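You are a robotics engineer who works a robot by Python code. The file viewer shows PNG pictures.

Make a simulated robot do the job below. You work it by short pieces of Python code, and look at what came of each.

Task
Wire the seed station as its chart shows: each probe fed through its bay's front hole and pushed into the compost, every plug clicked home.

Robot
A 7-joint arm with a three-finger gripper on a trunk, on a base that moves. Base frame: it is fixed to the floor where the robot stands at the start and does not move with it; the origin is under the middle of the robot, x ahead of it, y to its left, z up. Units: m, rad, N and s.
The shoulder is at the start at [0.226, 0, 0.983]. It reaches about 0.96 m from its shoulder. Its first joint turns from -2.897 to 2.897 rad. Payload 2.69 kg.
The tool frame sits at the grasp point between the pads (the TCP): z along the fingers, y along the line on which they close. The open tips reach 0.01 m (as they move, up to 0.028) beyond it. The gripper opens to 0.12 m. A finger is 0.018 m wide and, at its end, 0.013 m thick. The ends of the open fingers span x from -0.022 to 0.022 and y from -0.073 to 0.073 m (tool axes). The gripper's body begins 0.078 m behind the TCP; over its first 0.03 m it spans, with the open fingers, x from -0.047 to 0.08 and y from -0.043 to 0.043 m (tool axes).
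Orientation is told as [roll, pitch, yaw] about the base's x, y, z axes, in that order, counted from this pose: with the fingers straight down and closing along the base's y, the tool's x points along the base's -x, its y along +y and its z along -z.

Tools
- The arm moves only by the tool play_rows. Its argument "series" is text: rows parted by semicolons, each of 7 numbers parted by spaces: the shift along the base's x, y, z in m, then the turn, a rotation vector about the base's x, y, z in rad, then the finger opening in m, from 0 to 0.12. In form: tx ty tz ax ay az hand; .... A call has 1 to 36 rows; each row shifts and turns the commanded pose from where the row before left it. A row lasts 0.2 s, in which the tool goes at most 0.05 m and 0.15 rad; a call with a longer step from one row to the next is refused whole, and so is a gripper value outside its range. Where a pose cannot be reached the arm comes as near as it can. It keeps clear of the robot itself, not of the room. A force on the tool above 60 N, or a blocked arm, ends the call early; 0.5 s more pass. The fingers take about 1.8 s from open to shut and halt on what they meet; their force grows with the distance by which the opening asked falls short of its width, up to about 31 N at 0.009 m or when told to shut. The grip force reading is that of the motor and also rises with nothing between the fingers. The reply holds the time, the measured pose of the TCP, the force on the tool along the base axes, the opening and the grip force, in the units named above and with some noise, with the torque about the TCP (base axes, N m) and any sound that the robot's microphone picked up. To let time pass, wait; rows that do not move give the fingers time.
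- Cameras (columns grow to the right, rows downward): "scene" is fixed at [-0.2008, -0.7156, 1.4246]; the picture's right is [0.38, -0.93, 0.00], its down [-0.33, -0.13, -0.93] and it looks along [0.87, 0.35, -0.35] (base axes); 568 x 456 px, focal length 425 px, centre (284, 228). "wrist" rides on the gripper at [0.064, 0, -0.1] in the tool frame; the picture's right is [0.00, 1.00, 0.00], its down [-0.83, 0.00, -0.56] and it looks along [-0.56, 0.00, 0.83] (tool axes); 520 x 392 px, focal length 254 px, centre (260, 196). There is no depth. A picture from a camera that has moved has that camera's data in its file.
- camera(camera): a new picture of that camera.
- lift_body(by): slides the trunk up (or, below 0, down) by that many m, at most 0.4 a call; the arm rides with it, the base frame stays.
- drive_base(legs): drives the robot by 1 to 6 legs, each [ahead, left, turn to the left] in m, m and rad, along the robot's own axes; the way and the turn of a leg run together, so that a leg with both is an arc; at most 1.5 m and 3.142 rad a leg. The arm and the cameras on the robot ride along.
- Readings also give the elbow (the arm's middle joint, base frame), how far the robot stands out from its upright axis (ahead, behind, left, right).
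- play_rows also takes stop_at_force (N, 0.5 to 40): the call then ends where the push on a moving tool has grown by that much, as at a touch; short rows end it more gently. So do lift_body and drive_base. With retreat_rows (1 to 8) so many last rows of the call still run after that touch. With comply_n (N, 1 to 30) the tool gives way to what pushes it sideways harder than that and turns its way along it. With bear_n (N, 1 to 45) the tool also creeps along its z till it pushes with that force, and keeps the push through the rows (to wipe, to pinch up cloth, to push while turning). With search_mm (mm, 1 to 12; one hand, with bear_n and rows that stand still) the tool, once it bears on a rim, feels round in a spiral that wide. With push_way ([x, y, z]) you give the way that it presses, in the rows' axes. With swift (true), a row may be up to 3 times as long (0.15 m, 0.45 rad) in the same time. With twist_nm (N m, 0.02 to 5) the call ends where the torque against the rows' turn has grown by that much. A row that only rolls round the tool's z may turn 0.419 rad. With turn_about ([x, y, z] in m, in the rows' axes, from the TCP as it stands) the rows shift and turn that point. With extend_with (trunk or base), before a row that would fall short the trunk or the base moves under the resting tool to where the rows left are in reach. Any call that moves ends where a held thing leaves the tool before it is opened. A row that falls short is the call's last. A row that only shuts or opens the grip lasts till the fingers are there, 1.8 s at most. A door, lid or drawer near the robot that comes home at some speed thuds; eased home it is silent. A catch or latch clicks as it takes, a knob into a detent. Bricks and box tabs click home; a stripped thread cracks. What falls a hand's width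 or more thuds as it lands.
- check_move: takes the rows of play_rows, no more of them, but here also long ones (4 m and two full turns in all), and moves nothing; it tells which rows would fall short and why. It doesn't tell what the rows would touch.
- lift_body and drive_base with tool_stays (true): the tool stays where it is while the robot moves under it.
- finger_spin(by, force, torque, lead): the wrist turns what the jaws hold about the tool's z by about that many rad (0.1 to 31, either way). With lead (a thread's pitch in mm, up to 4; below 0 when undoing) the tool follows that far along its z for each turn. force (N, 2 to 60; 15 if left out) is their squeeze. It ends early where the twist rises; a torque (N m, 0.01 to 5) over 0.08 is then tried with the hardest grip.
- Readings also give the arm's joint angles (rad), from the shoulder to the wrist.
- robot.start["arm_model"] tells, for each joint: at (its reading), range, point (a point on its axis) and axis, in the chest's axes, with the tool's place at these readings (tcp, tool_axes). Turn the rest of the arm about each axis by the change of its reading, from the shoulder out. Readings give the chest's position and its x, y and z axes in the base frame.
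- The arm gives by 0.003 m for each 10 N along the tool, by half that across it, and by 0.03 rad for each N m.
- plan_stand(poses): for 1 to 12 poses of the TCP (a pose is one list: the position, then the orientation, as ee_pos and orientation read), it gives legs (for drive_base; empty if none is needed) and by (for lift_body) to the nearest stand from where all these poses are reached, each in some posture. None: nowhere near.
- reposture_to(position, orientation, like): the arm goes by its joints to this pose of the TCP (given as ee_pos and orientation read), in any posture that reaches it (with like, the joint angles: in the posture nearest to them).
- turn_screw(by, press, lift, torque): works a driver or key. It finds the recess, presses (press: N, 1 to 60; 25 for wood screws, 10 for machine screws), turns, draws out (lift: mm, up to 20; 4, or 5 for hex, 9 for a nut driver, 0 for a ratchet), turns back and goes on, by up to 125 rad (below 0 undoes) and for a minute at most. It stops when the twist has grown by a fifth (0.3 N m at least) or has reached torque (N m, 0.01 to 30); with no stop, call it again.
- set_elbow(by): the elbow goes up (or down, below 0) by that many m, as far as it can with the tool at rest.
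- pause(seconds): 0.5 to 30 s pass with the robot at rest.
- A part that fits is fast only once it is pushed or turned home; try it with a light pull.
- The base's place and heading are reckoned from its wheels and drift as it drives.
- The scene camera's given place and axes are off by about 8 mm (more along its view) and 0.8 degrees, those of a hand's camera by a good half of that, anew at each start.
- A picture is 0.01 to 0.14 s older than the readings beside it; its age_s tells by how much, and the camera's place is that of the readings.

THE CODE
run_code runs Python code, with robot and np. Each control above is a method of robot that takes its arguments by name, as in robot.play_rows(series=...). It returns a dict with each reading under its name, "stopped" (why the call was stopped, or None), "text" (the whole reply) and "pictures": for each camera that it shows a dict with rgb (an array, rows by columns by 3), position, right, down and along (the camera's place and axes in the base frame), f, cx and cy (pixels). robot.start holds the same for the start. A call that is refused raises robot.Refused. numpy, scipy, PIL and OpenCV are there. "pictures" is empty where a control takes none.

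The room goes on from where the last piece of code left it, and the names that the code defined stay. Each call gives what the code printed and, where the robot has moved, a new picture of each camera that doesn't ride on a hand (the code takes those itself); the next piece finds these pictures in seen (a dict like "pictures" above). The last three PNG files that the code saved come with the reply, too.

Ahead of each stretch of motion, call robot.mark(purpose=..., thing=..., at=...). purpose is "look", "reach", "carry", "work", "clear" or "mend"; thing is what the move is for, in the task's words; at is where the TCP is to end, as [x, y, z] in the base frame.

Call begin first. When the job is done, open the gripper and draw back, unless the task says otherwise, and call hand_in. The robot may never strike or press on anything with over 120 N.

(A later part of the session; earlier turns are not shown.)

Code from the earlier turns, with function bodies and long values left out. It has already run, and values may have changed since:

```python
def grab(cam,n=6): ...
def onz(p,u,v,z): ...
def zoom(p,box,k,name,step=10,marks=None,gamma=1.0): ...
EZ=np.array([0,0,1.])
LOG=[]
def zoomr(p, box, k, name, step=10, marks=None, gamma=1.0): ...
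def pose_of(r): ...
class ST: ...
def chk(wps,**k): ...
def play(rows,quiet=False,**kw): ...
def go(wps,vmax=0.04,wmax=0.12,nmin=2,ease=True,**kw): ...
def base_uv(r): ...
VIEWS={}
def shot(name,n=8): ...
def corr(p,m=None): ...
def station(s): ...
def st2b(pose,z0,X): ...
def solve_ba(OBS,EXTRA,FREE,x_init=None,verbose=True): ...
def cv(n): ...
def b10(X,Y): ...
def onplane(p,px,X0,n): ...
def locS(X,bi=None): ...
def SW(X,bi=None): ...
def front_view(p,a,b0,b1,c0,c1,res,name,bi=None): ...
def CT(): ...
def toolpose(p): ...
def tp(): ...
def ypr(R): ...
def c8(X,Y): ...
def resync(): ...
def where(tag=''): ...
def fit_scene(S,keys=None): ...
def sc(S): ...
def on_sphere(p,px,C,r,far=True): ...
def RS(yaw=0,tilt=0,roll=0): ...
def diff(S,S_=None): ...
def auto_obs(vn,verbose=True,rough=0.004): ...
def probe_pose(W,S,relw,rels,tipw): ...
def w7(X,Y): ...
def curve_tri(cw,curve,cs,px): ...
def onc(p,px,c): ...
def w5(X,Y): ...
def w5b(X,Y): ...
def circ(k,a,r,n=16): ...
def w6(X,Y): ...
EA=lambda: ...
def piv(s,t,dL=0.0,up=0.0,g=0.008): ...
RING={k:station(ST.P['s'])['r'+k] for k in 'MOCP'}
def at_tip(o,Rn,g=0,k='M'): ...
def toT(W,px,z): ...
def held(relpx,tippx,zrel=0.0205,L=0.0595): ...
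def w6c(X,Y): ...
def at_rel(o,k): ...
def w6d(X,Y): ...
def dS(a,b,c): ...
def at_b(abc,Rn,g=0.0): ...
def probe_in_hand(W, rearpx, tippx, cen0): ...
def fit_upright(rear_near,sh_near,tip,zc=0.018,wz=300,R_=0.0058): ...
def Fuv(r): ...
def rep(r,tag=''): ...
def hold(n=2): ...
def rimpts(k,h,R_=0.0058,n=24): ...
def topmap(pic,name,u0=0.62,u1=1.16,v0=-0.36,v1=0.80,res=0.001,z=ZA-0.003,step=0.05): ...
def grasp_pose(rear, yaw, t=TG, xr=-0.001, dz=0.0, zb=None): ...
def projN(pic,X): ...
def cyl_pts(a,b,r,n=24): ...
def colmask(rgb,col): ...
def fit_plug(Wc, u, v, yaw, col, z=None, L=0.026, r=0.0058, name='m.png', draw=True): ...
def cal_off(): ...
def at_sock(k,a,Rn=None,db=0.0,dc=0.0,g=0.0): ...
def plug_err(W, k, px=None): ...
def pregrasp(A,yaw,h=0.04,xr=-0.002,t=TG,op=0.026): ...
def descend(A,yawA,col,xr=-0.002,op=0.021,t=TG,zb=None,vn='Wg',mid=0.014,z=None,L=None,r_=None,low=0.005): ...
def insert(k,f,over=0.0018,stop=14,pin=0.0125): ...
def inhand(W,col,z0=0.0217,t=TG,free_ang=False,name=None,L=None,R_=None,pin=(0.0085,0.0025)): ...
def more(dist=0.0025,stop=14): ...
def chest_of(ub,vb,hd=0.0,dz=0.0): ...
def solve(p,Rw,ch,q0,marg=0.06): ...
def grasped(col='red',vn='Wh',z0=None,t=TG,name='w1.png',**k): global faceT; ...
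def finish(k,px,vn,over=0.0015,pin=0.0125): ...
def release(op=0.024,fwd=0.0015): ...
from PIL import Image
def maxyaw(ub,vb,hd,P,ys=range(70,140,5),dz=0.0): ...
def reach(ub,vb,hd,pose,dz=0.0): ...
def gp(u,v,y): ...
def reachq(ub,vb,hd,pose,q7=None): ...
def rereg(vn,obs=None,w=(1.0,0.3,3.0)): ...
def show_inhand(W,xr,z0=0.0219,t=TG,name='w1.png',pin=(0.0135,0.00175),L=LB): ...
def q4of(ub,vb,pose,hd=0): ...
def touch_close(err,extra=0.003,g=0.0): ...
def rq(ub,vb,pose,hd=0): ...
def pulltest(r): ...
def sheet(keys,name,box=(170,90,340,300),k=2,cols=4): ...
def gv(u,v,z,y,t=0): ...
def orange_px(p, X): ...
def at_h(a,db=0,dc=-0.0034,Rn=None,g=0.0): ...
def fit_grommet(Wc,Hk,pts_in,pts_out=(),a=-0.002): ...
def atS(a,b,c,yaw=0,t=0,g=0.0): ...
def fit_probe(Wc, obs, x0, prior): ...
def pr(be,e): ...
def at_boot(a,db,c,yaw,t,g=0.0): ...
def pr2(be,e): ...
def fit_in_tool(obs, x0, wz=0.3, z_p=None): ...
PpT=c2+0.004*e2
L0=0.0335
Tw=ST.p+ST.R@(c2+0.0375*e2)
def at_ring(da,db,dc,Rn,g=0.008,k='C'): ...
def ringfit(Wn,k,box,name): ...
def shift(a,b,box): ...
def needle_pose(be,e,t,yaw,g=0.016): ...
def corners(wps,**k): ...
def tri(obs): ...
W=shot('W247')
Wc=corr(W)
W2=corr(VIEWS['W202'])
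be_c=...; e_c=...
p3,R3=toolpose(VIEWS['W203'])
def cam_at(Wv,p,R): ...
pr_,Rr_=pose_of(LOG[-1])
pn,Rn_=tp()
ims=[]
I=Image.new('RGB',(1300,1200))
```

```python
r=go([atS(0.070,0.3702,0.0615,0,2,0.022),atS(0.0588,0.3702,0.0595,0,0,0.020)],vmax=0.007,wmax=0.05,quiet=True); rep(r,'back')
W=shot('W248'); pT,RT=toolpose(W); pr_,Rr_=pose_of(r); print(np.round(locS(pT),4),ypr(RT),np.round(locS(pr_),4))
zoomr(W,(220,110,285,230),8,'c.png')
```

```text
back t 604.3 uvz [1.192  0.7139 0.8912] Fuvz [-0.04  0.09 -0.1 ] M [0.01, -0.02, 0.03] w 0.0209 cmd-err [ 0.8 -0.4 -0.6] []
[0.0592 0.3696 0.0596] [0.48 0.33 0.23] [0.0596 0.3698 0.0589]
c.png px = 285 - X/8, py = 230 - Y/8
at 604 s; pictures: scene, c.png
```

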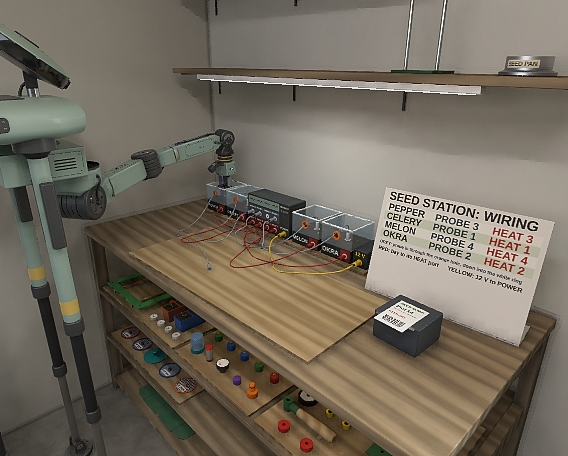

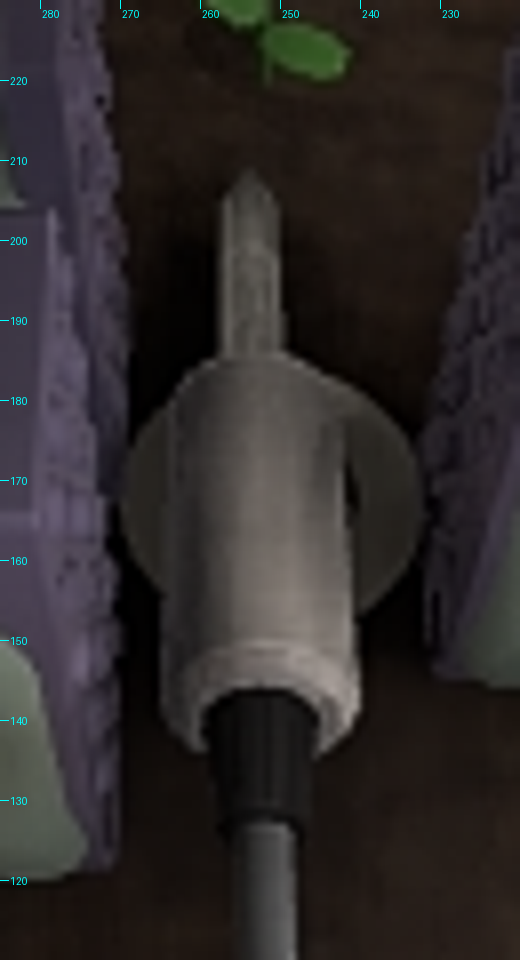

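```python
for zp in (0.018,0.021):
    c_,e_=fit_in_tool([(0.0375,0,209.5),(0.013,0.0055,186),(-0.0125,0.0055,150),(-0.022,0,126)],[10,0,zp*1000],wz=0.3)
Wq=cam_at(W,(pT+pr_)/2,RT)
be,e=fit_probe(Wq,[(0,0,(251.6,126)),(0.0595,0,(253.8,209.5)),(0.035,0.0055,(253.3,186)),(0.0095,0.0055,(252.4,150))],[36,369,42,0,-11],pr2)
print('ring',np.round(onc(Wq,(269.7,167),0.0313),4),np.round(onc(Wq,(231.8,167),0.0313),4))
print('centre in tool',RT.T@(be+0.022*e-(pT+pr_)/2))
```

```text
angle 11.9 centre [ 1.7 20. ] tip [-35.    0.   27.8] res [-0.7  1.4 -0.5 -0.2  0.6]
angle 10.9 centre [ 0.6 22. ] tip [-36.2   0.   29.2] res [-0.6  1.2 -0.7  0.1  0.3]
boot [ 36.9 371.1  42.3] yaw 0.0 slope -10.9 res [ 0.3 -0.1  0.2 -0.5 -0.2  1.3 -0.3 -0.6 -0.2] tip [ 95.8 371.1  30.9]
ring [0.0648 0.3805 0.0313] [0.0647 0.3588 0.0313]
centre in tool [0.0011 0.0013 0.0212]
at 604 s; pictures: none, as the robot has not moved
```

```python
r=go([(ST.p+dS(-0.0003,0.0008,-0.0008),ST.R,0.0165),(ST.p+dS(-0.0006,0.001,-0.0042),ST.R,0.0165)],vmax=0.0015,stop_at_force=2,quiet=True); rep(r,'touch'); print(np.round(locS(np.array(r['ee_pos'])),4))
W=shot('W249'); pT,RT=toolpose(W); print(np.round(locS(pT),4),ypr(RT))
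zoomr(W,(220,110,285,230),8,'c.png')
```

```text
touch t 606.3 uvz [1.1901 0.7153 0.8894] Fuvz [ 0.45 -0.03 -0.3 ] M [0.02, 0.01, 0.01] w 0.0168 cmd-err [0. 0. 0.] ['stopped in row 6: the force on the tool chang']
[0.0577 0.3711 0.0571]
[0.0583 0.3696 0.0576] [ 0.61  0.07 -0.18]
c.png px = 285 - X/8, py = 230 - Y/8
at 606 s; pictures: scene, c.png
```

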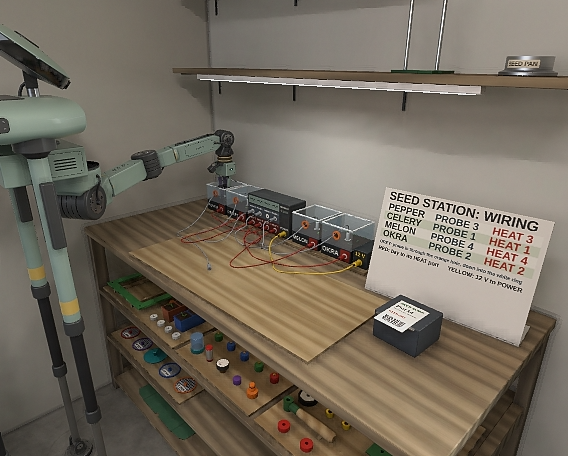

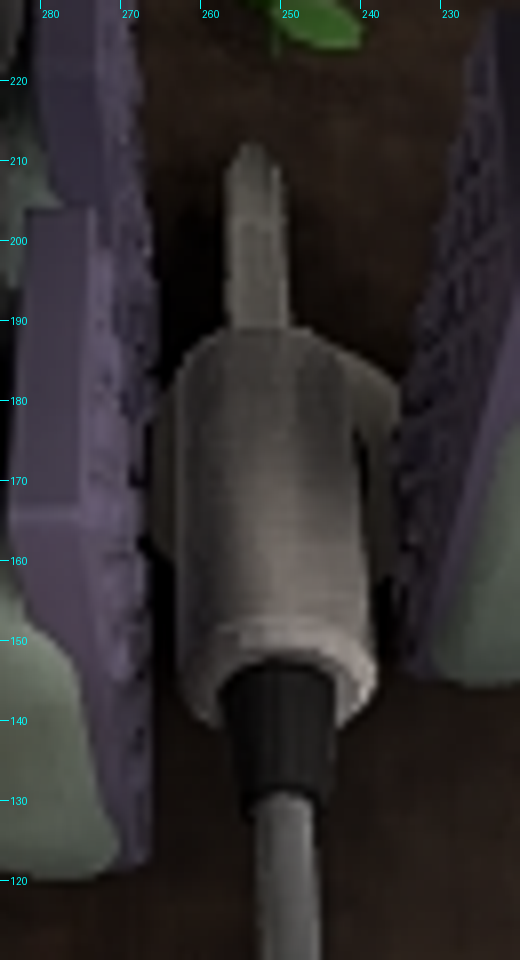

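```python
r=play([[0,0,0,0,0,0,0.008]],quiet=True); r=hold(2); rep(r,'close'); print(r['grip_force'])
W=shot('W250'); pT,RT=toolpose(W); print(np.round(locS(pT),4),ypr(RT))
zoomr(W,(220,110,285,230),8,'c.png')
print('Tw',locS(Tw),'L0',L0,'PpT',PpT)
for L in LOG[-400:]:
    if 502<L['time_s']<531: print(L['time_s'],np.round(locS(np.array(L['ee_pos'])),4),ypr(pose_of(L)[1]),Fuv(L),L['grip_width'],L['grip_force'])
```

```text
close t 607.5 uvz [1.1901 0.7153 0.8894] Fuvz [ 0.09 -0.17  0.05] M [-0.02, -0.01, 0.02] w 0.0117 cmd-err [0. 0. 0.] []
10.8
[0.0583 0.3696 0.0575] [ 0.61  0.07 -0.18]
c.png px = 285 - X/8, py = 230 - Y/8
Tw [0.1263 0.2314 0.0801] L0 0.0335 PpT [-0.005  0.     0.019]
502.2 [0.0582 0.2316 0.0597] [ 2.55  0.34 -0.11] [ 0.06 -0.41  0.63] 0.0112 12.3
502.7 [0.0582 0.2317 0.0597] [ 2.55  0.34 -0.11] [-0.09 -0.09 -0.1 ] 0.0112 14.1
504.5 [0.081  0.2305 0.107 ] [ 0.08  0.23 -0.34] [0.7 0.4 0.3] 0.0112 14.9
506.0 [0.087  0.2312 0.1051] [0.14 2.98 0.  ] [ 0.56 -0.3  -0.1 ] 0.0112 14.5
507.7 [0.0898 0.2314 0.1162] [0.02 9.34 0.23] [-8.47 -0.01  0.7 ] 0.0112 15.0
509.6 [0.0971 0.2321 0.1241] [ 0.14 13.81  0.11] [-3.63 -0.67 -0.9 ] 0.0112 13.9
511.1 [0.1017 0.2299 0.1255] [ 0.02 18.96 -0.11] [-3.09  0.1  -0.7 ] 0.0112 13.9
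513.4 [0.0566 0.2314 0.0895] [ 0.08  2.98 -0.11] [ 0.45  0.73 -0.8 ] 0.0112 13.8
515.9 [0.0572 0.2315 0.0736] [ 0.08  2.98 -0.23] [0.25 0.43 0.5 ] 0.0112 13.1
518.4 [0.0574 0.2315 0.0618] [ 0.08  2.98 -0.11] [4.98 1.57 2.5 ] 0.0112 13.4
520.0 [0.0584 0.2326 0.0588] [ 0.02  3.15 -0.17] [ 4.64 -0.96  8.6 ] 0.0112 13.5
520.9 [0.0577 0.2319 0.0577] [ 0.02  2.58 -0.06] [ 0.34 -1.05  1.6 ] 0.0189 0.1
522.4 [0.0642 0.2324 0.0667] [ 0.43 -0.17  0.17] [-0.09  0.72 -0.4 ] 0.0189 0.1
524.0 [0.0642 0.2304 0.0659] [ 0.43 -0.17  0.17] [-0.08  0.18  0.7 ] 0.0097 29.9
525.6 [0.0646 0.2304 0.0621] [ 0.43 -0.06  0.17] [-0.19 -0.84  3.6 ] 0.0097 30.8
526.5 [0.0646 0.2313 0.0592] [ 0.48  0.06 -0.06] [ 0.53  0.55 10.7 ] 0.0097 30.8
527.6 [0.0671 0.2322 0.0582] [ 0.37 -0.23 -0.11] [0.74 1.07 0.  ] 0.0342 0.7
530.0 [0.0343 0.2281 0.1528] [-1.75  2.52  0.06] [-0.05 -0.13 -0.2 ] 0.0263 0.0
at 608 s; pictures: scene, c.png
```

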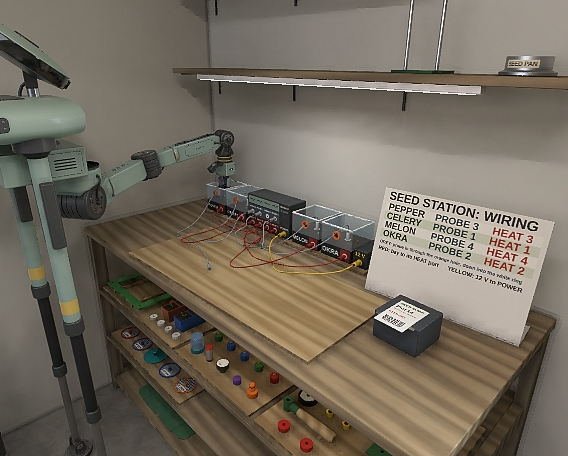

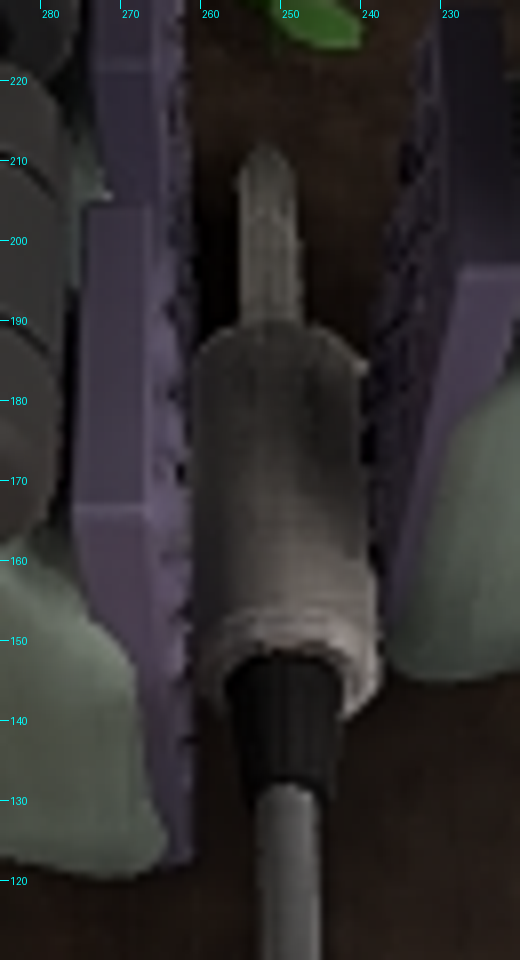

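```python
c_,e_=fit_in_tool([(0.0375,0,212.5),(0.013,0.0055,190),(-0.0125,0.0055,154),(-0.022,0,130.5)],[11,0,19.2],wz=1.0)
ang0=np.degrees(np.arctan2(e_[2],-e_[0]))
PpT=c_.copy(); L0=0.0375; Tw=SW([0.1240,0.3700,0.078])
t0=4.5; sA=ang0-t0
w0=piv(sA,t0); wpre=(w0[0]-0.006*EA(),w0[1],0.008); wtouch=(w0[0]+0.003*EA(),w0[1],0.008)
lift=[(ST.p+dS(0.004,0,0.018),RS(0,2),0.008),wpre]
for x in lift+[wtouch,piv(25,9),piv(52,14),piv(65,19)]: print(np.round(locS(x[0]),4))
chk(lift+[wtouch,piv(25,9),piv(52,14),piv(65,19)],vmax=0.01,wmax=0.05)
```

```text
angle 11.7 centre [-0.3 19.4] tip [-37.   0.  27.] res [-0.5  1.  -0.3 -0.2  0.2]
[0.0617 0.3711 0.0751]
[0.079 0.37  0.102]
[0.088 0.37  0.102]
[0.0867 0.37   0.1129]
[0.096  0.37   0.1263]
[0.1016 0.37   0.1302]
every row is in reach
at 608 s; pictures: scene
```

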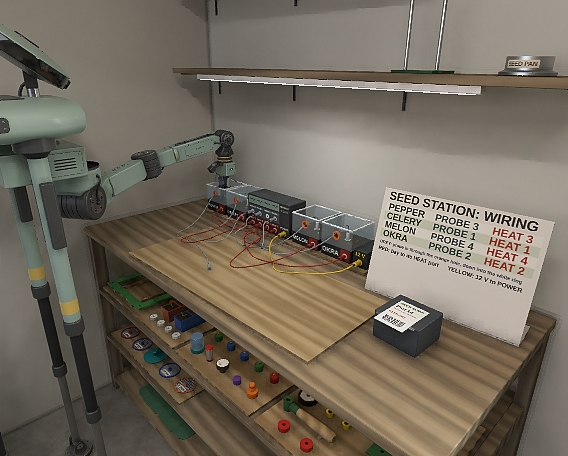

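```python
robot.mark(purpose='carry',thing='PEPPER probe, turned upright for the white ring',at=[float(x) for x in piv(65,19)[0]])
r=go(lift,vmax=0.009,wmax=0.05,quiet=True); rep(r,'lift'); print(r['joint angles'])
r=go([wtouch],vmax=0.002,stop_at_force=2,quiet=True); rep(r,'wall'); print(r['joint angles'])
W=shot('W251'); pT,RT=toolpose(W); pr_,Rr_=pose_of(r); print(np.round(locS(pT),4),ypr(RT),np.round(locS(pr_),4),'tip',np.round(locS(pr_+Rr_@(c_+0.0375*e_)),4))
zoomr(W,(220,110,285,230),8,'c.png')
S=grab('scene',8); zoom(S,(130,150,330,310),6,'a.png')
```

```text
lift t 609.7 uvz [1.2116 0.7141 0.9354] Fuvz [-0.07 -0.35  0.  ] M [-0.01, 0.03, 0.01] w 0.0117 cmd-err [ 0.2 -0.2  1.1] []
[-0.569, 1.703, 1.363, 0.625, -1.473, -1.717, -0.061]
wall t 611.4 uvz [1.2167 0.7134 0.9343] Fuvz [-0.8   0.09 -0.6 ] M [0.0, 0.0, 0.0] w 0.0117 cmd-err [0. 0. 0.] ['stopped in row 6: the force on the tool chang']
[-0.527, 1.709, 1.365, 0.546, -1.463, -1.712, -0.024]
[0.0863 0.3697 0.1019] [0.55 4.69 0.12] [0.0843 0.3691 0.102 ] tip [0.1233 0.369  0.0781]
c.png px = 285 - X/8, py = 230 - Y/8
at 611 s; pictures: scene, c.png, a.png
```

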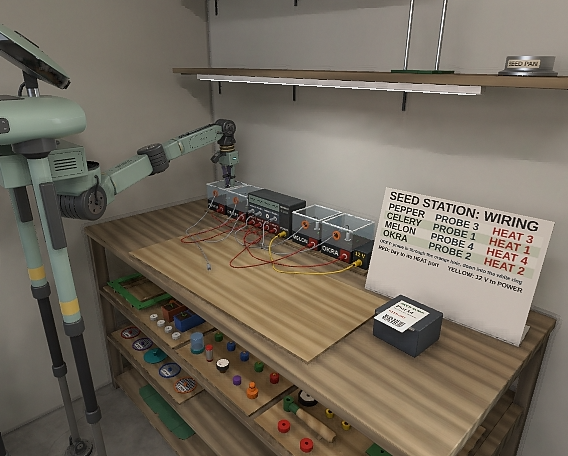

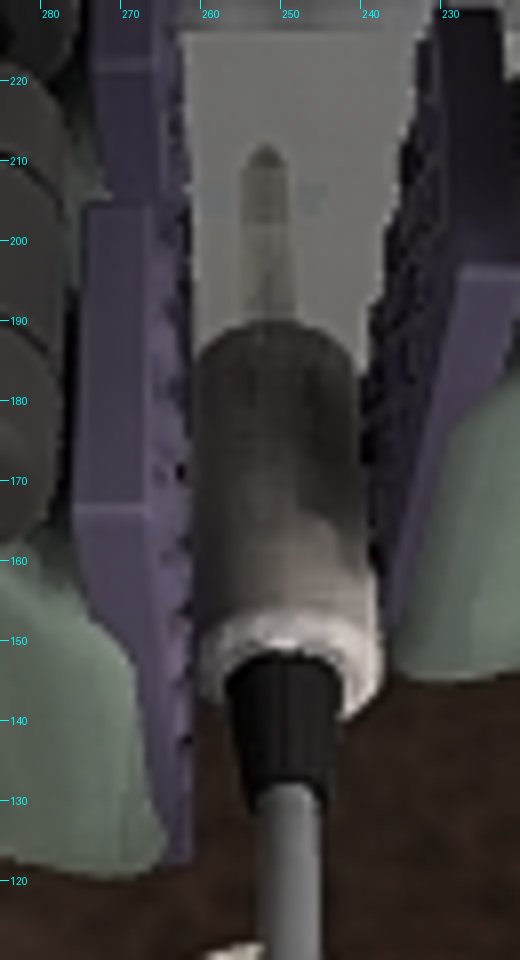

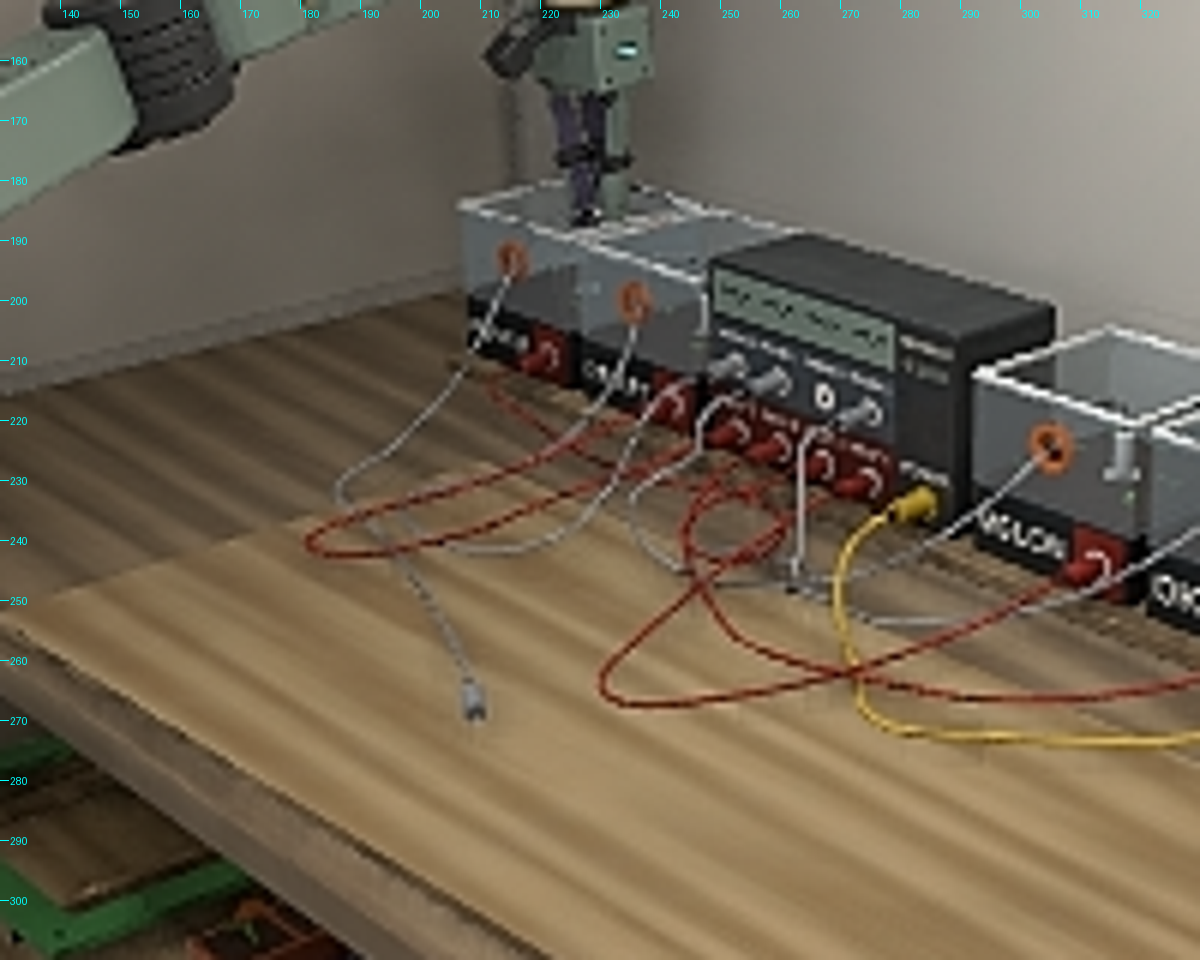

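```python
Tw=ST.p+ST.R@(c_+0.0375*e_)+0.0012*EA()+dS(0,0.0005,0)
tn=ypr(ST.R)[1]; sA=ang0-tn
w=[piv(sA+0.5,tn),piv(16,7),piv(26,9.5)]
r=go(w,vmax=0.002,wmax=0.02,stop_at_force=13,quiet=True); rep(r,'piv1')
W=shot('W252'); pT,RT=toolpose(W); pr_,Rr_=pose_of(r); print(np.round(locS(pT),4),ypr(RT),np.round(locS(pr_),4))
zoomr(W,(220,110,285,230),8,'c.png')
```

```text
piv1 t 613.5 uvz [1.2183 0.7155 0.9455] Fuvz [-5.12  0.54 -1.9 ] M [0.09, 0.16, -0.01] w 0.011 cmd-err [-1.5  1.6 -0.4] []
[0.0865 0.3698 0.1131] [ 0.62  8.94 -0.09] [0.0859 0.3712 0.1132]
c.png px = 285 - X/8, py = 230 - Y/8
at 614 s; pictures: scene, c.png
```

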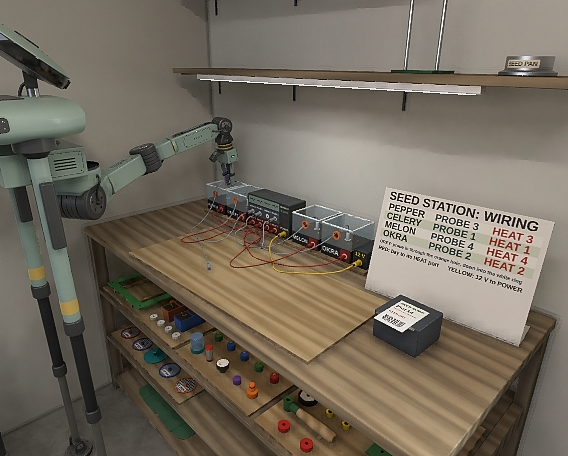

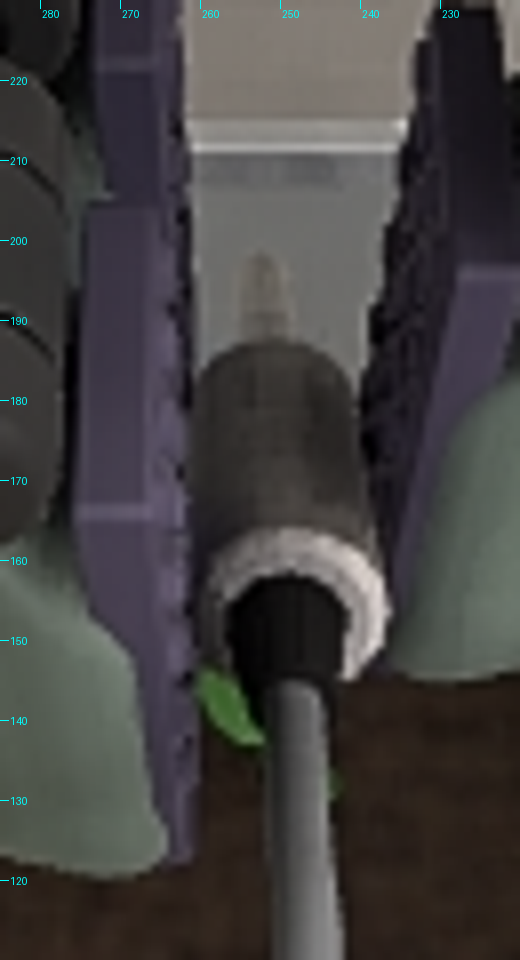

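```python
c1,e1=fit_in_tool([(0.0375,0,198.7),(0.013,0.0055,187.7),(-0.0125,0.0055,164),(-0.022,0,143)],[30,0,19.2],wz=1.0)
print('tip',np.round(locS(pr_+Rr_@(c1+0.0375*e1)),4),'Tw',np.round(locS(Tw),4))
```

```text
angle 29.8 centre [-1.3 19.3] tip [-33.8   0.   37.9] res [-0.5  0.9  0.1 -0.4  0.1]
tip [0.1252 0.3711 0.081 ] Tw [0.1245 0.3695 0.0781]
at 614 s; pictures: none, as the robot has not moved
```

```python
PpT=c1.copy(); Tw=ST.p+ST.R@(c1+0.0375*e1)-0.0006*EA(); print(locS(Tw))
w=[piv(30,10.5),piv(41,12.5),piv(51,14)]
r=go(w,vmax=0.0025,wmax=0.02,stop_at_force=9,quiet=True); rep(r,'piv2')
W=shot('W253'); pT,RT=toolpose(W); pr_,Rr_=pose_of(r); print(np.round(locS(pT),4),ypr(RT),np.round(locS(pr_),4))
zoomr(W,(220,110,285,230),8,'c.png')
```

```text
[0.1264 0.3695 0.0818]
piv2 t 615.8 uvz [1.2298 0.7139 0.9625] Fuvz [-2.89 -0.36 -1.3 ] M [0.07, 0.09, 0.0] w 0.011 cmd-err [ 0.6 -0.1  0.9] []
[0.0977 0.3699 0.1294] [ 0.89 13.6  -0.04] [0.0974 0.3695 0.1302]
c.png px = 285 - X/8, py = 230 - Y/8
at 616 s; pictures: scene, c.png
```

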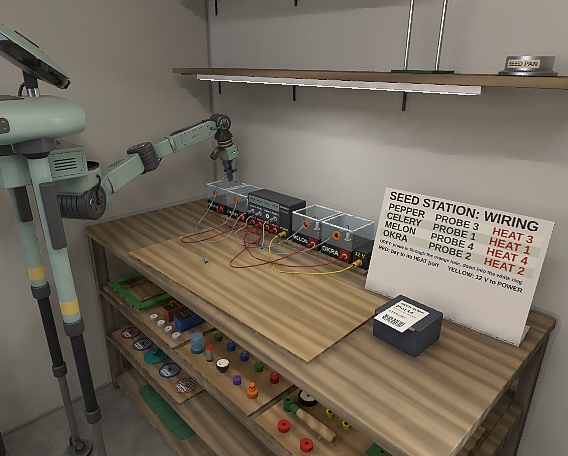

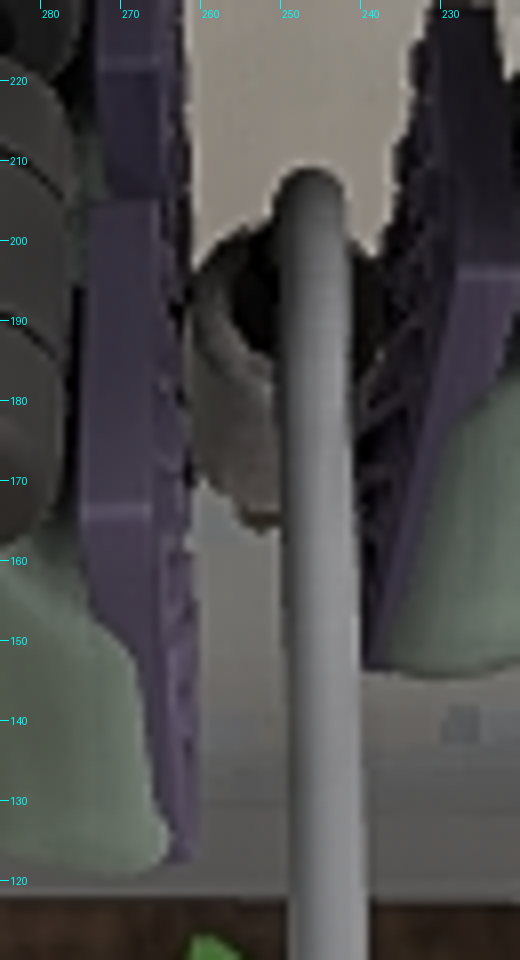

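```python
zoomr(W,(228,140,272,220),12,'c.png',gamma=0.6)
for zp in (17,19.3):
    c2,e2=fit_in_tool([(0.0375,0,164.0),(0.013,-0.0055,166),(-0.0125,-0.0055,180.3),(-0.0125,0.0055,203)],[70,-2,zp],wz=1.0)
    print('tip',np.round(locS(pr_+Rr_@(c2+0.0375*e2)),4),'Tw',np.round(locS(Tw),4))
```

```text
c.png px = 272 - X/12, py = 220 - Y/12
angle 78.7 centre [-8.9 16.7] tip [-16.3   0.   53.5] res [-0.1  0.4  0.9 -1.3 -0.3]
tip [0.1259 0.3696 0.0821] Tw [0.1264 0.3695 0.0818]
angle 79.1 centre [-10.3  19. ] tip [-17.4   0.   55.8] res [-0.2  0.5  1.1 -1.6 -0.3]
tip [0.1275 0.3696 0.0801] Tw [0.1264 0.3695 0.0818]
at 616 s; pictures: c.png
```

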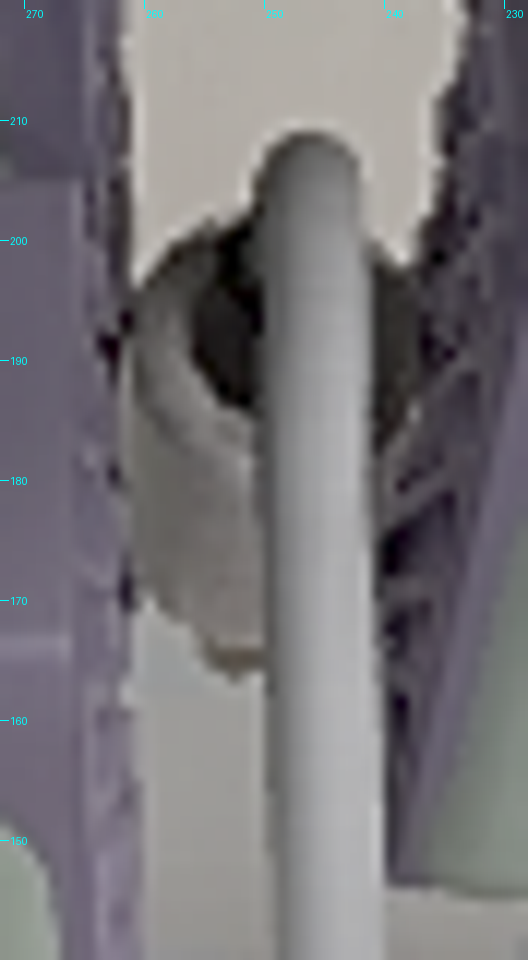

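```python
c2,e2=fit_in_tool([(0.0375,0,164.0),(0.013,-0.0055,166),(-0.0125,-0.0055,180.6),(-0.0125,0.0055,202)],[70,-2,14.5],wz=1.0)
print('tip',np.round(locS(pr_+Rr_@(c2+0.0375*e2)),4))
a2=np.degrees(np.arctan2(e2[2],-e2[0]))
PpT=c2+0.007*e2; L0=0.0305; Tw=ST.p+ST.R@(c2+0.0375*e2)
tn=ypr(ST.R)[1]; print(a2-tn,np.round(locS(piv(a2-tn,tn)[0]),4),np.round(locS(ST.p),4))
w=[piv(a2-tn+(87-a2)-4,tn+4)]; print(np.round(locS(w[0][0]),4))
r=go(w,vmax=0.002,wmax=0.015,stop_at_force=7,quiet=True); rep(r,'piv3')
W=shot('W254'); pT,RT=toolpose(W); pr_,Rr_=pose_of(r); print(np.round(locS(pT),4),ypr(RT),np.round(locS(pr_),4))
zoomr(W,(228,140,272,220),12,'c.png',gamma=0.6)
```

```text
angle 78.2 centre [-7.4 14.4] tip [-15.1   0.   51.1] res [-0.   0.1  0.2 -0.3 -0.1]
tip [0.1242 0.3696 0.0841]
64.20841651327173 [0.0969 0.3695 0.1293] [0.0969 0.3695 0.1293]
[0.098  0.3695 0.1294]
piv3 t 617.6 uvz [1.2311 0.714  0.9613] Fuvz [-2.48 -0.29 -1.8 ] M [0.06, 0.06, 0.01] w 0.011 cmd-err [ 0.7  0.  -0.3] []
[0.0989 0.3686 0.1284] [ 0.98 17.82 -0.29] [0.0987 0.3696 0.129 ]
c.png px = 272 - X/12, py = 220 - Y/12
at 618 s; pictures: scene, c.png
```

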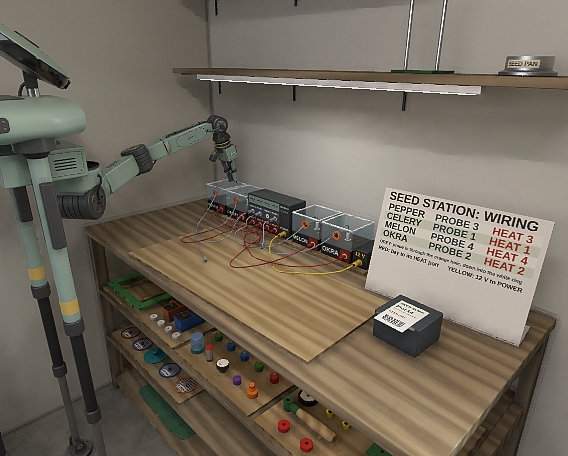

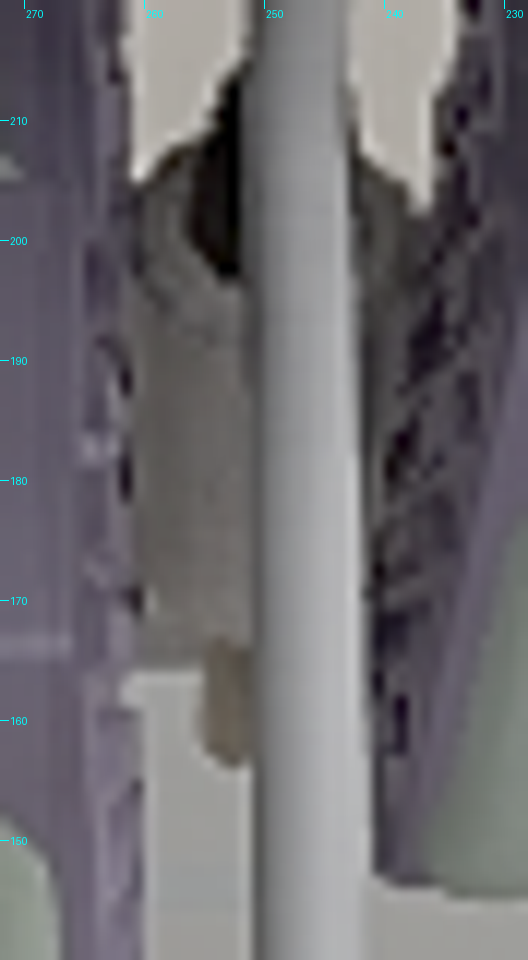

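```python
c3,e3=fit_in_tool([(0.0375,0,157.0),(0.013,-0.0055,166.3),(-0.0125,-0.0055,191),(-0.0125,0.0055,210.5)],[86,-8,14.0],wz=1.0)
a3=np.degrees(np.arctan2(e3[2],-e3[0]))
tipT=c3+0.0375*e3; tipT[1]=0.001
print('tip',np.round(locS(pr_+Rr_@tipT),4))
Rr=RS(0,a3-90)
w=[(ST.p+dS(-0.014,0,-0.002),RS(0,13),0.008),at_ring(0.012,0,0.028,RS(0,a3-90+3),k='P'),at_ring(0,0,0.007,Rr,k='P')]
for x in w: print(np.round(locS(x[0]),4),np.round(locS(x[0]+x[1]@tipT),4))
chk(w,vmax=0.01,wmax=0.06)
corners(w,vmax=0.01,wmax=0.06)
```

```text
angle 89.8 centre [-9.8 13.8] tip [-9.9  0.  51.3] res [-0.1  0.5  0.5 -0.9 -0.2]
tip [0.1239 0.3706 0.0833]
[0.084  0.3695 0.1274] [0.1052 0.3705 0.0796]
[0.0648 0.3684 0.109 ] [0.0773 0.3694 0.0583]
[0.0555 0.3684 0.0886] [0.0653 0.3694 0.0373]
every row is in reach
TCP [0.0945 0.3696 0.1292] [ 0.38 16.89] front [0.1229 0.1117] rear [0.0808 0.0989] op 0.0080
TCP [0.0877 0.3696 0.1282] [ 0.38 14.5 ] front [0.1153 0.1095] rear [0.0727 0.0985] op 0.0080
TCP [0.0802 0.3694 0.1258] [ 0.38 11.33] front [0.1067 0.1056] rear [0.0636 0.097 ] op 0.0080
TCP [0.0738 0.3689 0.1206] [0.38 8.15] front [0.0991 0.099 ] rear [0.0555 0.0928] op 0.0080
TCP [0.0681 0.3685 0.1138] [0.38 4.97] front [0.0922 0.0908] rear [0.0484 0.087 ] op 0.0080
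TCP [0.0633 0.3684 0.1067] [0.38 2.43] front [0.0864 0.0826] rear [0.0424 0.0808] op 0.0080
TCP [0.0592 0.3683 0.0986] [0.38 1.2 ] front [0.0817 0.0741] rear [0.0377 0.0732] op 0.0080
TCP [0.0566 0.3684 0.0919] [0.38 0.27] front [0.0787 0.067 ] rear [0.0347 0.0668] op 0.0080
TCP [0.0555 0.3684 0.0886] [ 0.38 -0.16] front [0.0774 0.0635] rear [0.0334 0.0637] op 0.0080
at 618 s; pictures: scene
```

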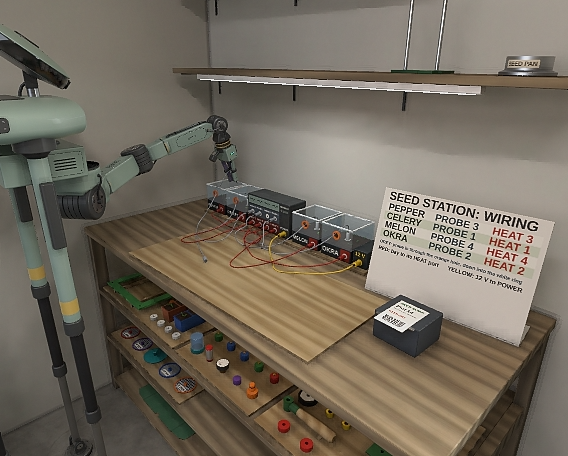

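```python
robot.mark(purpose='carry',thing='PEPPER probe, to the white ring in the compost',at=[float(x) for x in w[-1][0]])
r=go(w,vmax=0.008,wmax=0.05,quiet=True); rep(r,'ring')
W=shot('W255'); pT,RT=toolpose(W); pr_,Rr_=pose_of(r); print(np.round(locS(pT),4),ypr(RT),np.round(locS(pr_),4))
zoomr(W,(228,130,278,220),11,'c.png',gamma=0.7)
```

```text
ring t 620.1 uvz [1.1879 0.7134 0.9218] Fuvz [ 0.54  0.01 -0.1 ] M [-0.03, 0.02, -0.02] w 0.011 cmd-err [0.  0.8 0.9] []
[0.0569 0.368  0.0884] [ 0.82 -0.34  0.1 ] [0.0555 0.3692 0.0895]
c.png px = 278 - X/11, py = 220 - Y/11
at 620 s; pictures: scene, c.png
```

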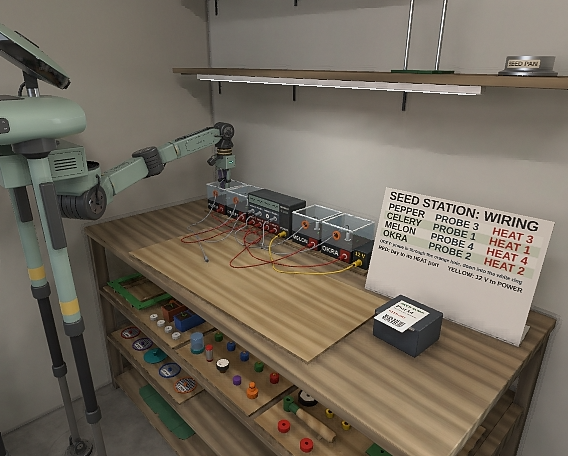

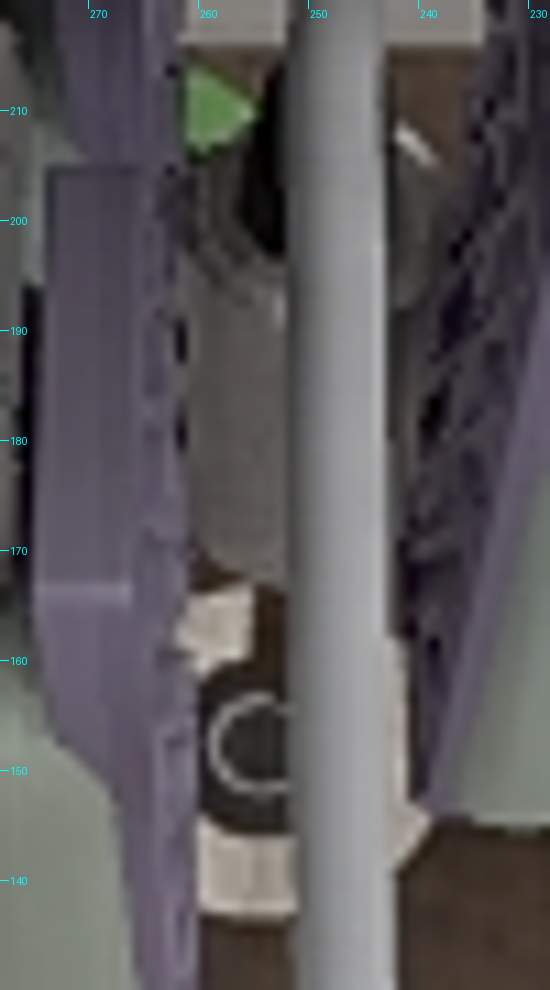

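```python
Wq=cam_at(W,pr_,Rr_)
print('ring seen',np.round(onc(Wq,(254.2,152.4),0.0313),4), 'outer near edge',np.round(onc(Wq,(254.2,136.8),0.0313),4),'inner L',np.round(onc(Wq,(258.7,152.4),0.0313),4))
for z in (0.049,0.0513,0.053):
    tT=onplane(CT(),(252.3,157.2),np.array([0,0,z]),EZ); print(tT,np.round(locS(pr_+Rr_@tT),4))
ims=[]
for k in ['W210','W211','W212','W213','W214','W215','W216','W217']:
    zoomr(VIEWS[k],(220,120,285,240),5,'t.png'); ims.append(Image.open('t.png').copy())
I=Image.new('RGB',(1300,1200))
for i,im in enumerate(ims): I.paste(im,((i%4)*325,(i//4)*600))
I.save('c.png')
```

```text
ring seen [0.0653 0.3705 0.0313] outer near edge [0.0542 0.3707 0.0313] inner L [0.0653 0.3736 0.0313]
[-0.0091  0.0001  0.049 ] [0.0645 0.3694 0.0405]
[-0.0102  0.0001  0.0513] [0.0656 0.3694 0.0382]
[-0.011  0.     0.053] [0.0664 0.3693 0.0365]
t.png px = 285 - X/5, py = 240 - Y/5
t.png px = 285 - X/5, py = 240 - Y/5
t.png px = 285 - X/5, py = 240 - Y/5
t.png px = 285 - X/5, py = 240 - Y/5
t.png px = 285 - X/5, py = 240 - Y/5
t.png px = 285 - X/5, py = 240 - Y/5
t.png px = 285 - X/5, py = 240 - Y/5
t.png px = 285 - X/5, py = 240 - Y/5
at 620 s; pictures: t.png, c.png
```

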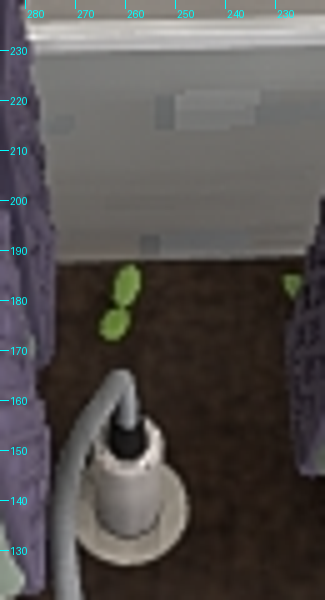

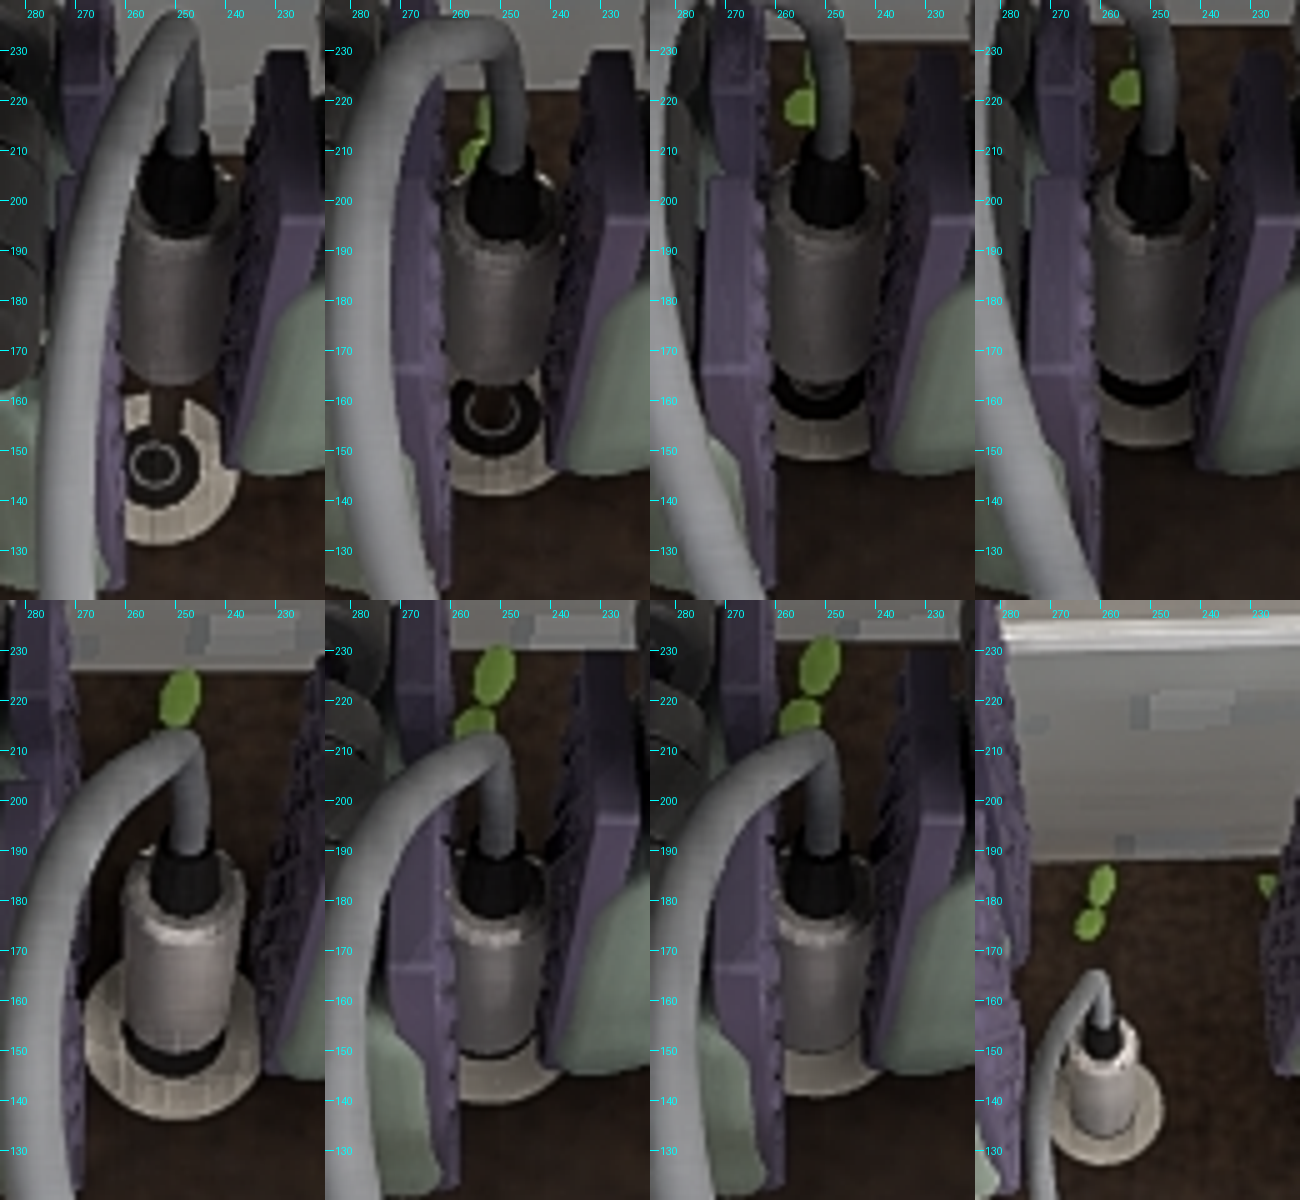

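```python
robot.mark(purpose='work',thing='PEPPER probe, pushed into the compost',at=[float(x) for x in SW([0.0653,0.3700,0.0625])])
p0=ST.p.copy()
r=go([(p0+dS(-0.0002,0.0012,-0.004),ST.R,0.008),(p0+dS(-0.0002,0.0014,-0.0195),ST.R,0.008)],vmax=0.003,stop_at_force=3,quiet=True); rep(r,'in')
W=shot('W256'); pT,RT=toolpose(W); pr_,Rr_=pose_of(r); print(np.round(locS(pT),4),ypr(RT),np.round(locS(pr_),4))
zoomr(W,(228,130,278,220),11,'c.png',gamma=0.7)
```

```text
in t 622.3 uvz [1.1887 0.7146 0.9019] Fuvz [ 1.05 -0.42  1.1 ] M [-0.04, -0.02, -0.02] w 0.011 cmd-err [1.  0.6 0.5] []
[0.0568 0.3696 0.0696] [ 0.79 -0.26 -0.08] [0.0563 0.3704 0.0696]
c.png px = 278 - X/11, py = 220 - Y/11
at 622 s; pictures: scene, c.png
```

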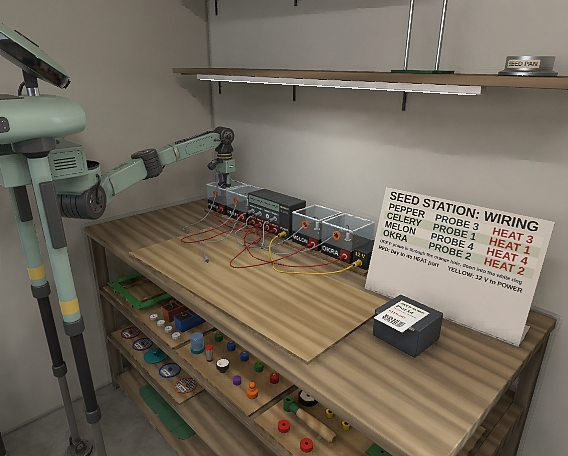

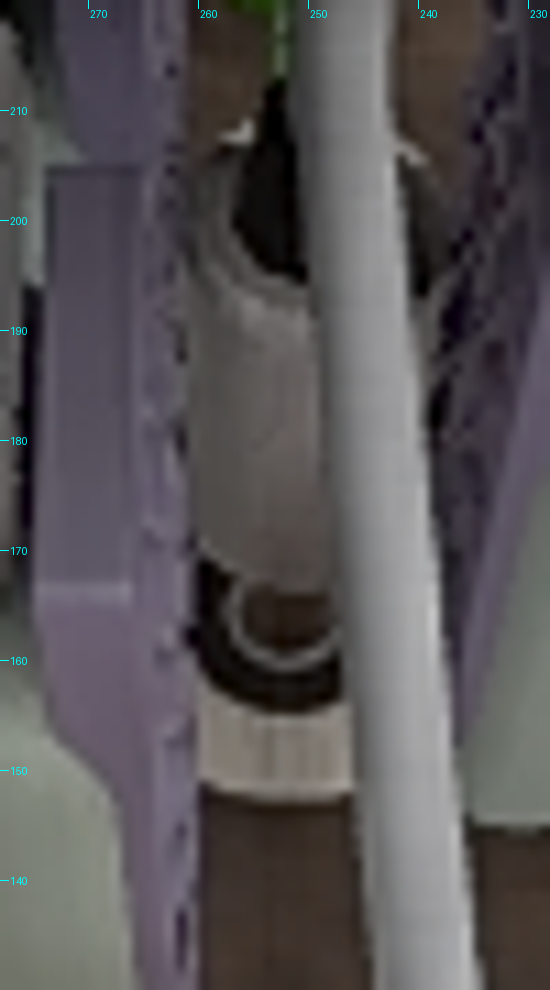

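```python
r=play([[0,0,0,0,0,0,0.0185]],quiet=True)
r=go([atS(0.0648,0.3700,0.0738,0,0,0.0185)],vmax=0.004,quiet=True); rep(r,'shift')
W=shot('W257'); pT,RT=toolpose(W); pr_,Rr_=pose_of(r); print(np.round(locS(pT),4),ypr(RT),np.round(locS(pr_),4))
zoomr(W,(220,120,285,240),8,'c.png',gamma=0.7)
```

```text
shift t 623.9 uvz [1.1991 0.7134 0.9068] Fuvz [-0.42 -0.29  0.6 ] M [0.0, 0.02, 0.0] w 0.0183 cmd-err [ 1.9 -0.8  0.7] []
[0.0651 0.3688 0.0741] [ 0.81 -0.19 -0.03] [0.0667 0.3692 0.0745]
c.png px = 285 - X/8, py = 240 - Y/8
at 624 s; pictures: scene, c.png
```

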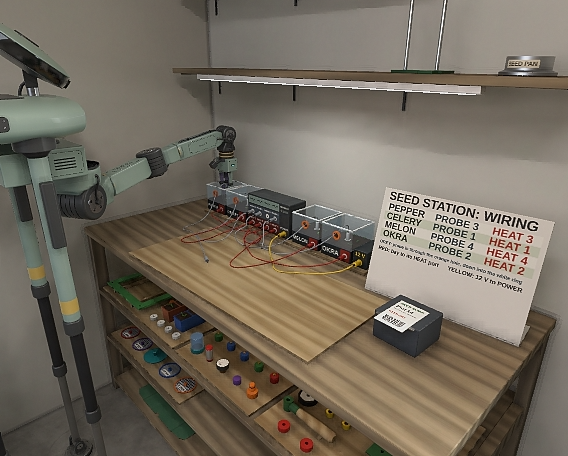

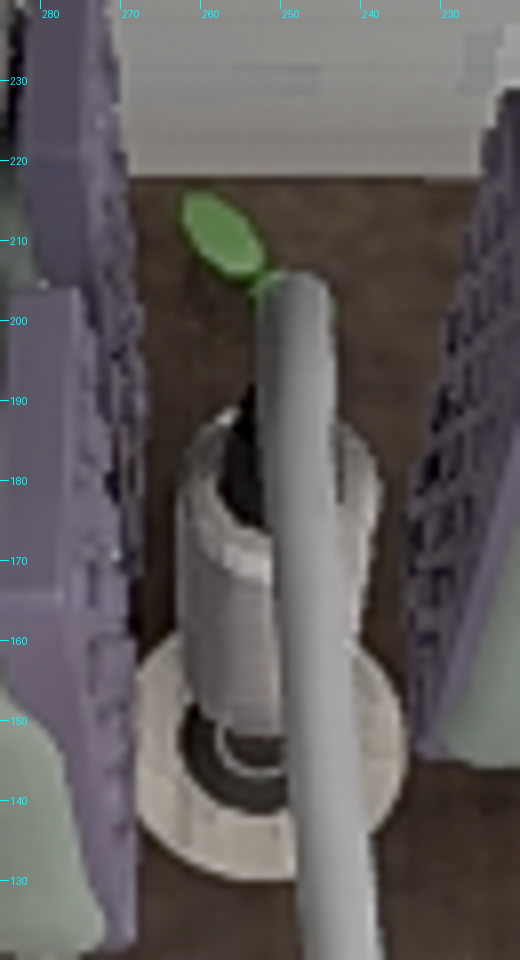

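```python
Wq=cam_at(W,pr_,Rr_)
X=onz(Wq,252.5,147.8,ST.P['z0']+0.0313); print('ring in tool',Rr_.T@(X-pr_),locS(X))
X2=onz(Wq,252,130.2,ST.P['z0']+0.0313); print('near edge',locS(X2))
c4,e4=fit_in_tool([(0.013,-0.0055,148.2),(-0.0125,-0.0055,168.5),(-0.0125,0.0055,190)],[90,0,18.5],wz=1.0)
```

```text
ring in tool [-0.      0.0006  0.0432] [0.0666 0.3698 0.0313]
near edge [0.0555 0.3697 0.0313]
angle 88.7 centre [-0.4 18.3] tip [-1.3  0.  55.8] res [ 0.3  0.8 -1.1 -0.2]
at 624 s; pictures: none, as the robot has not moved
```

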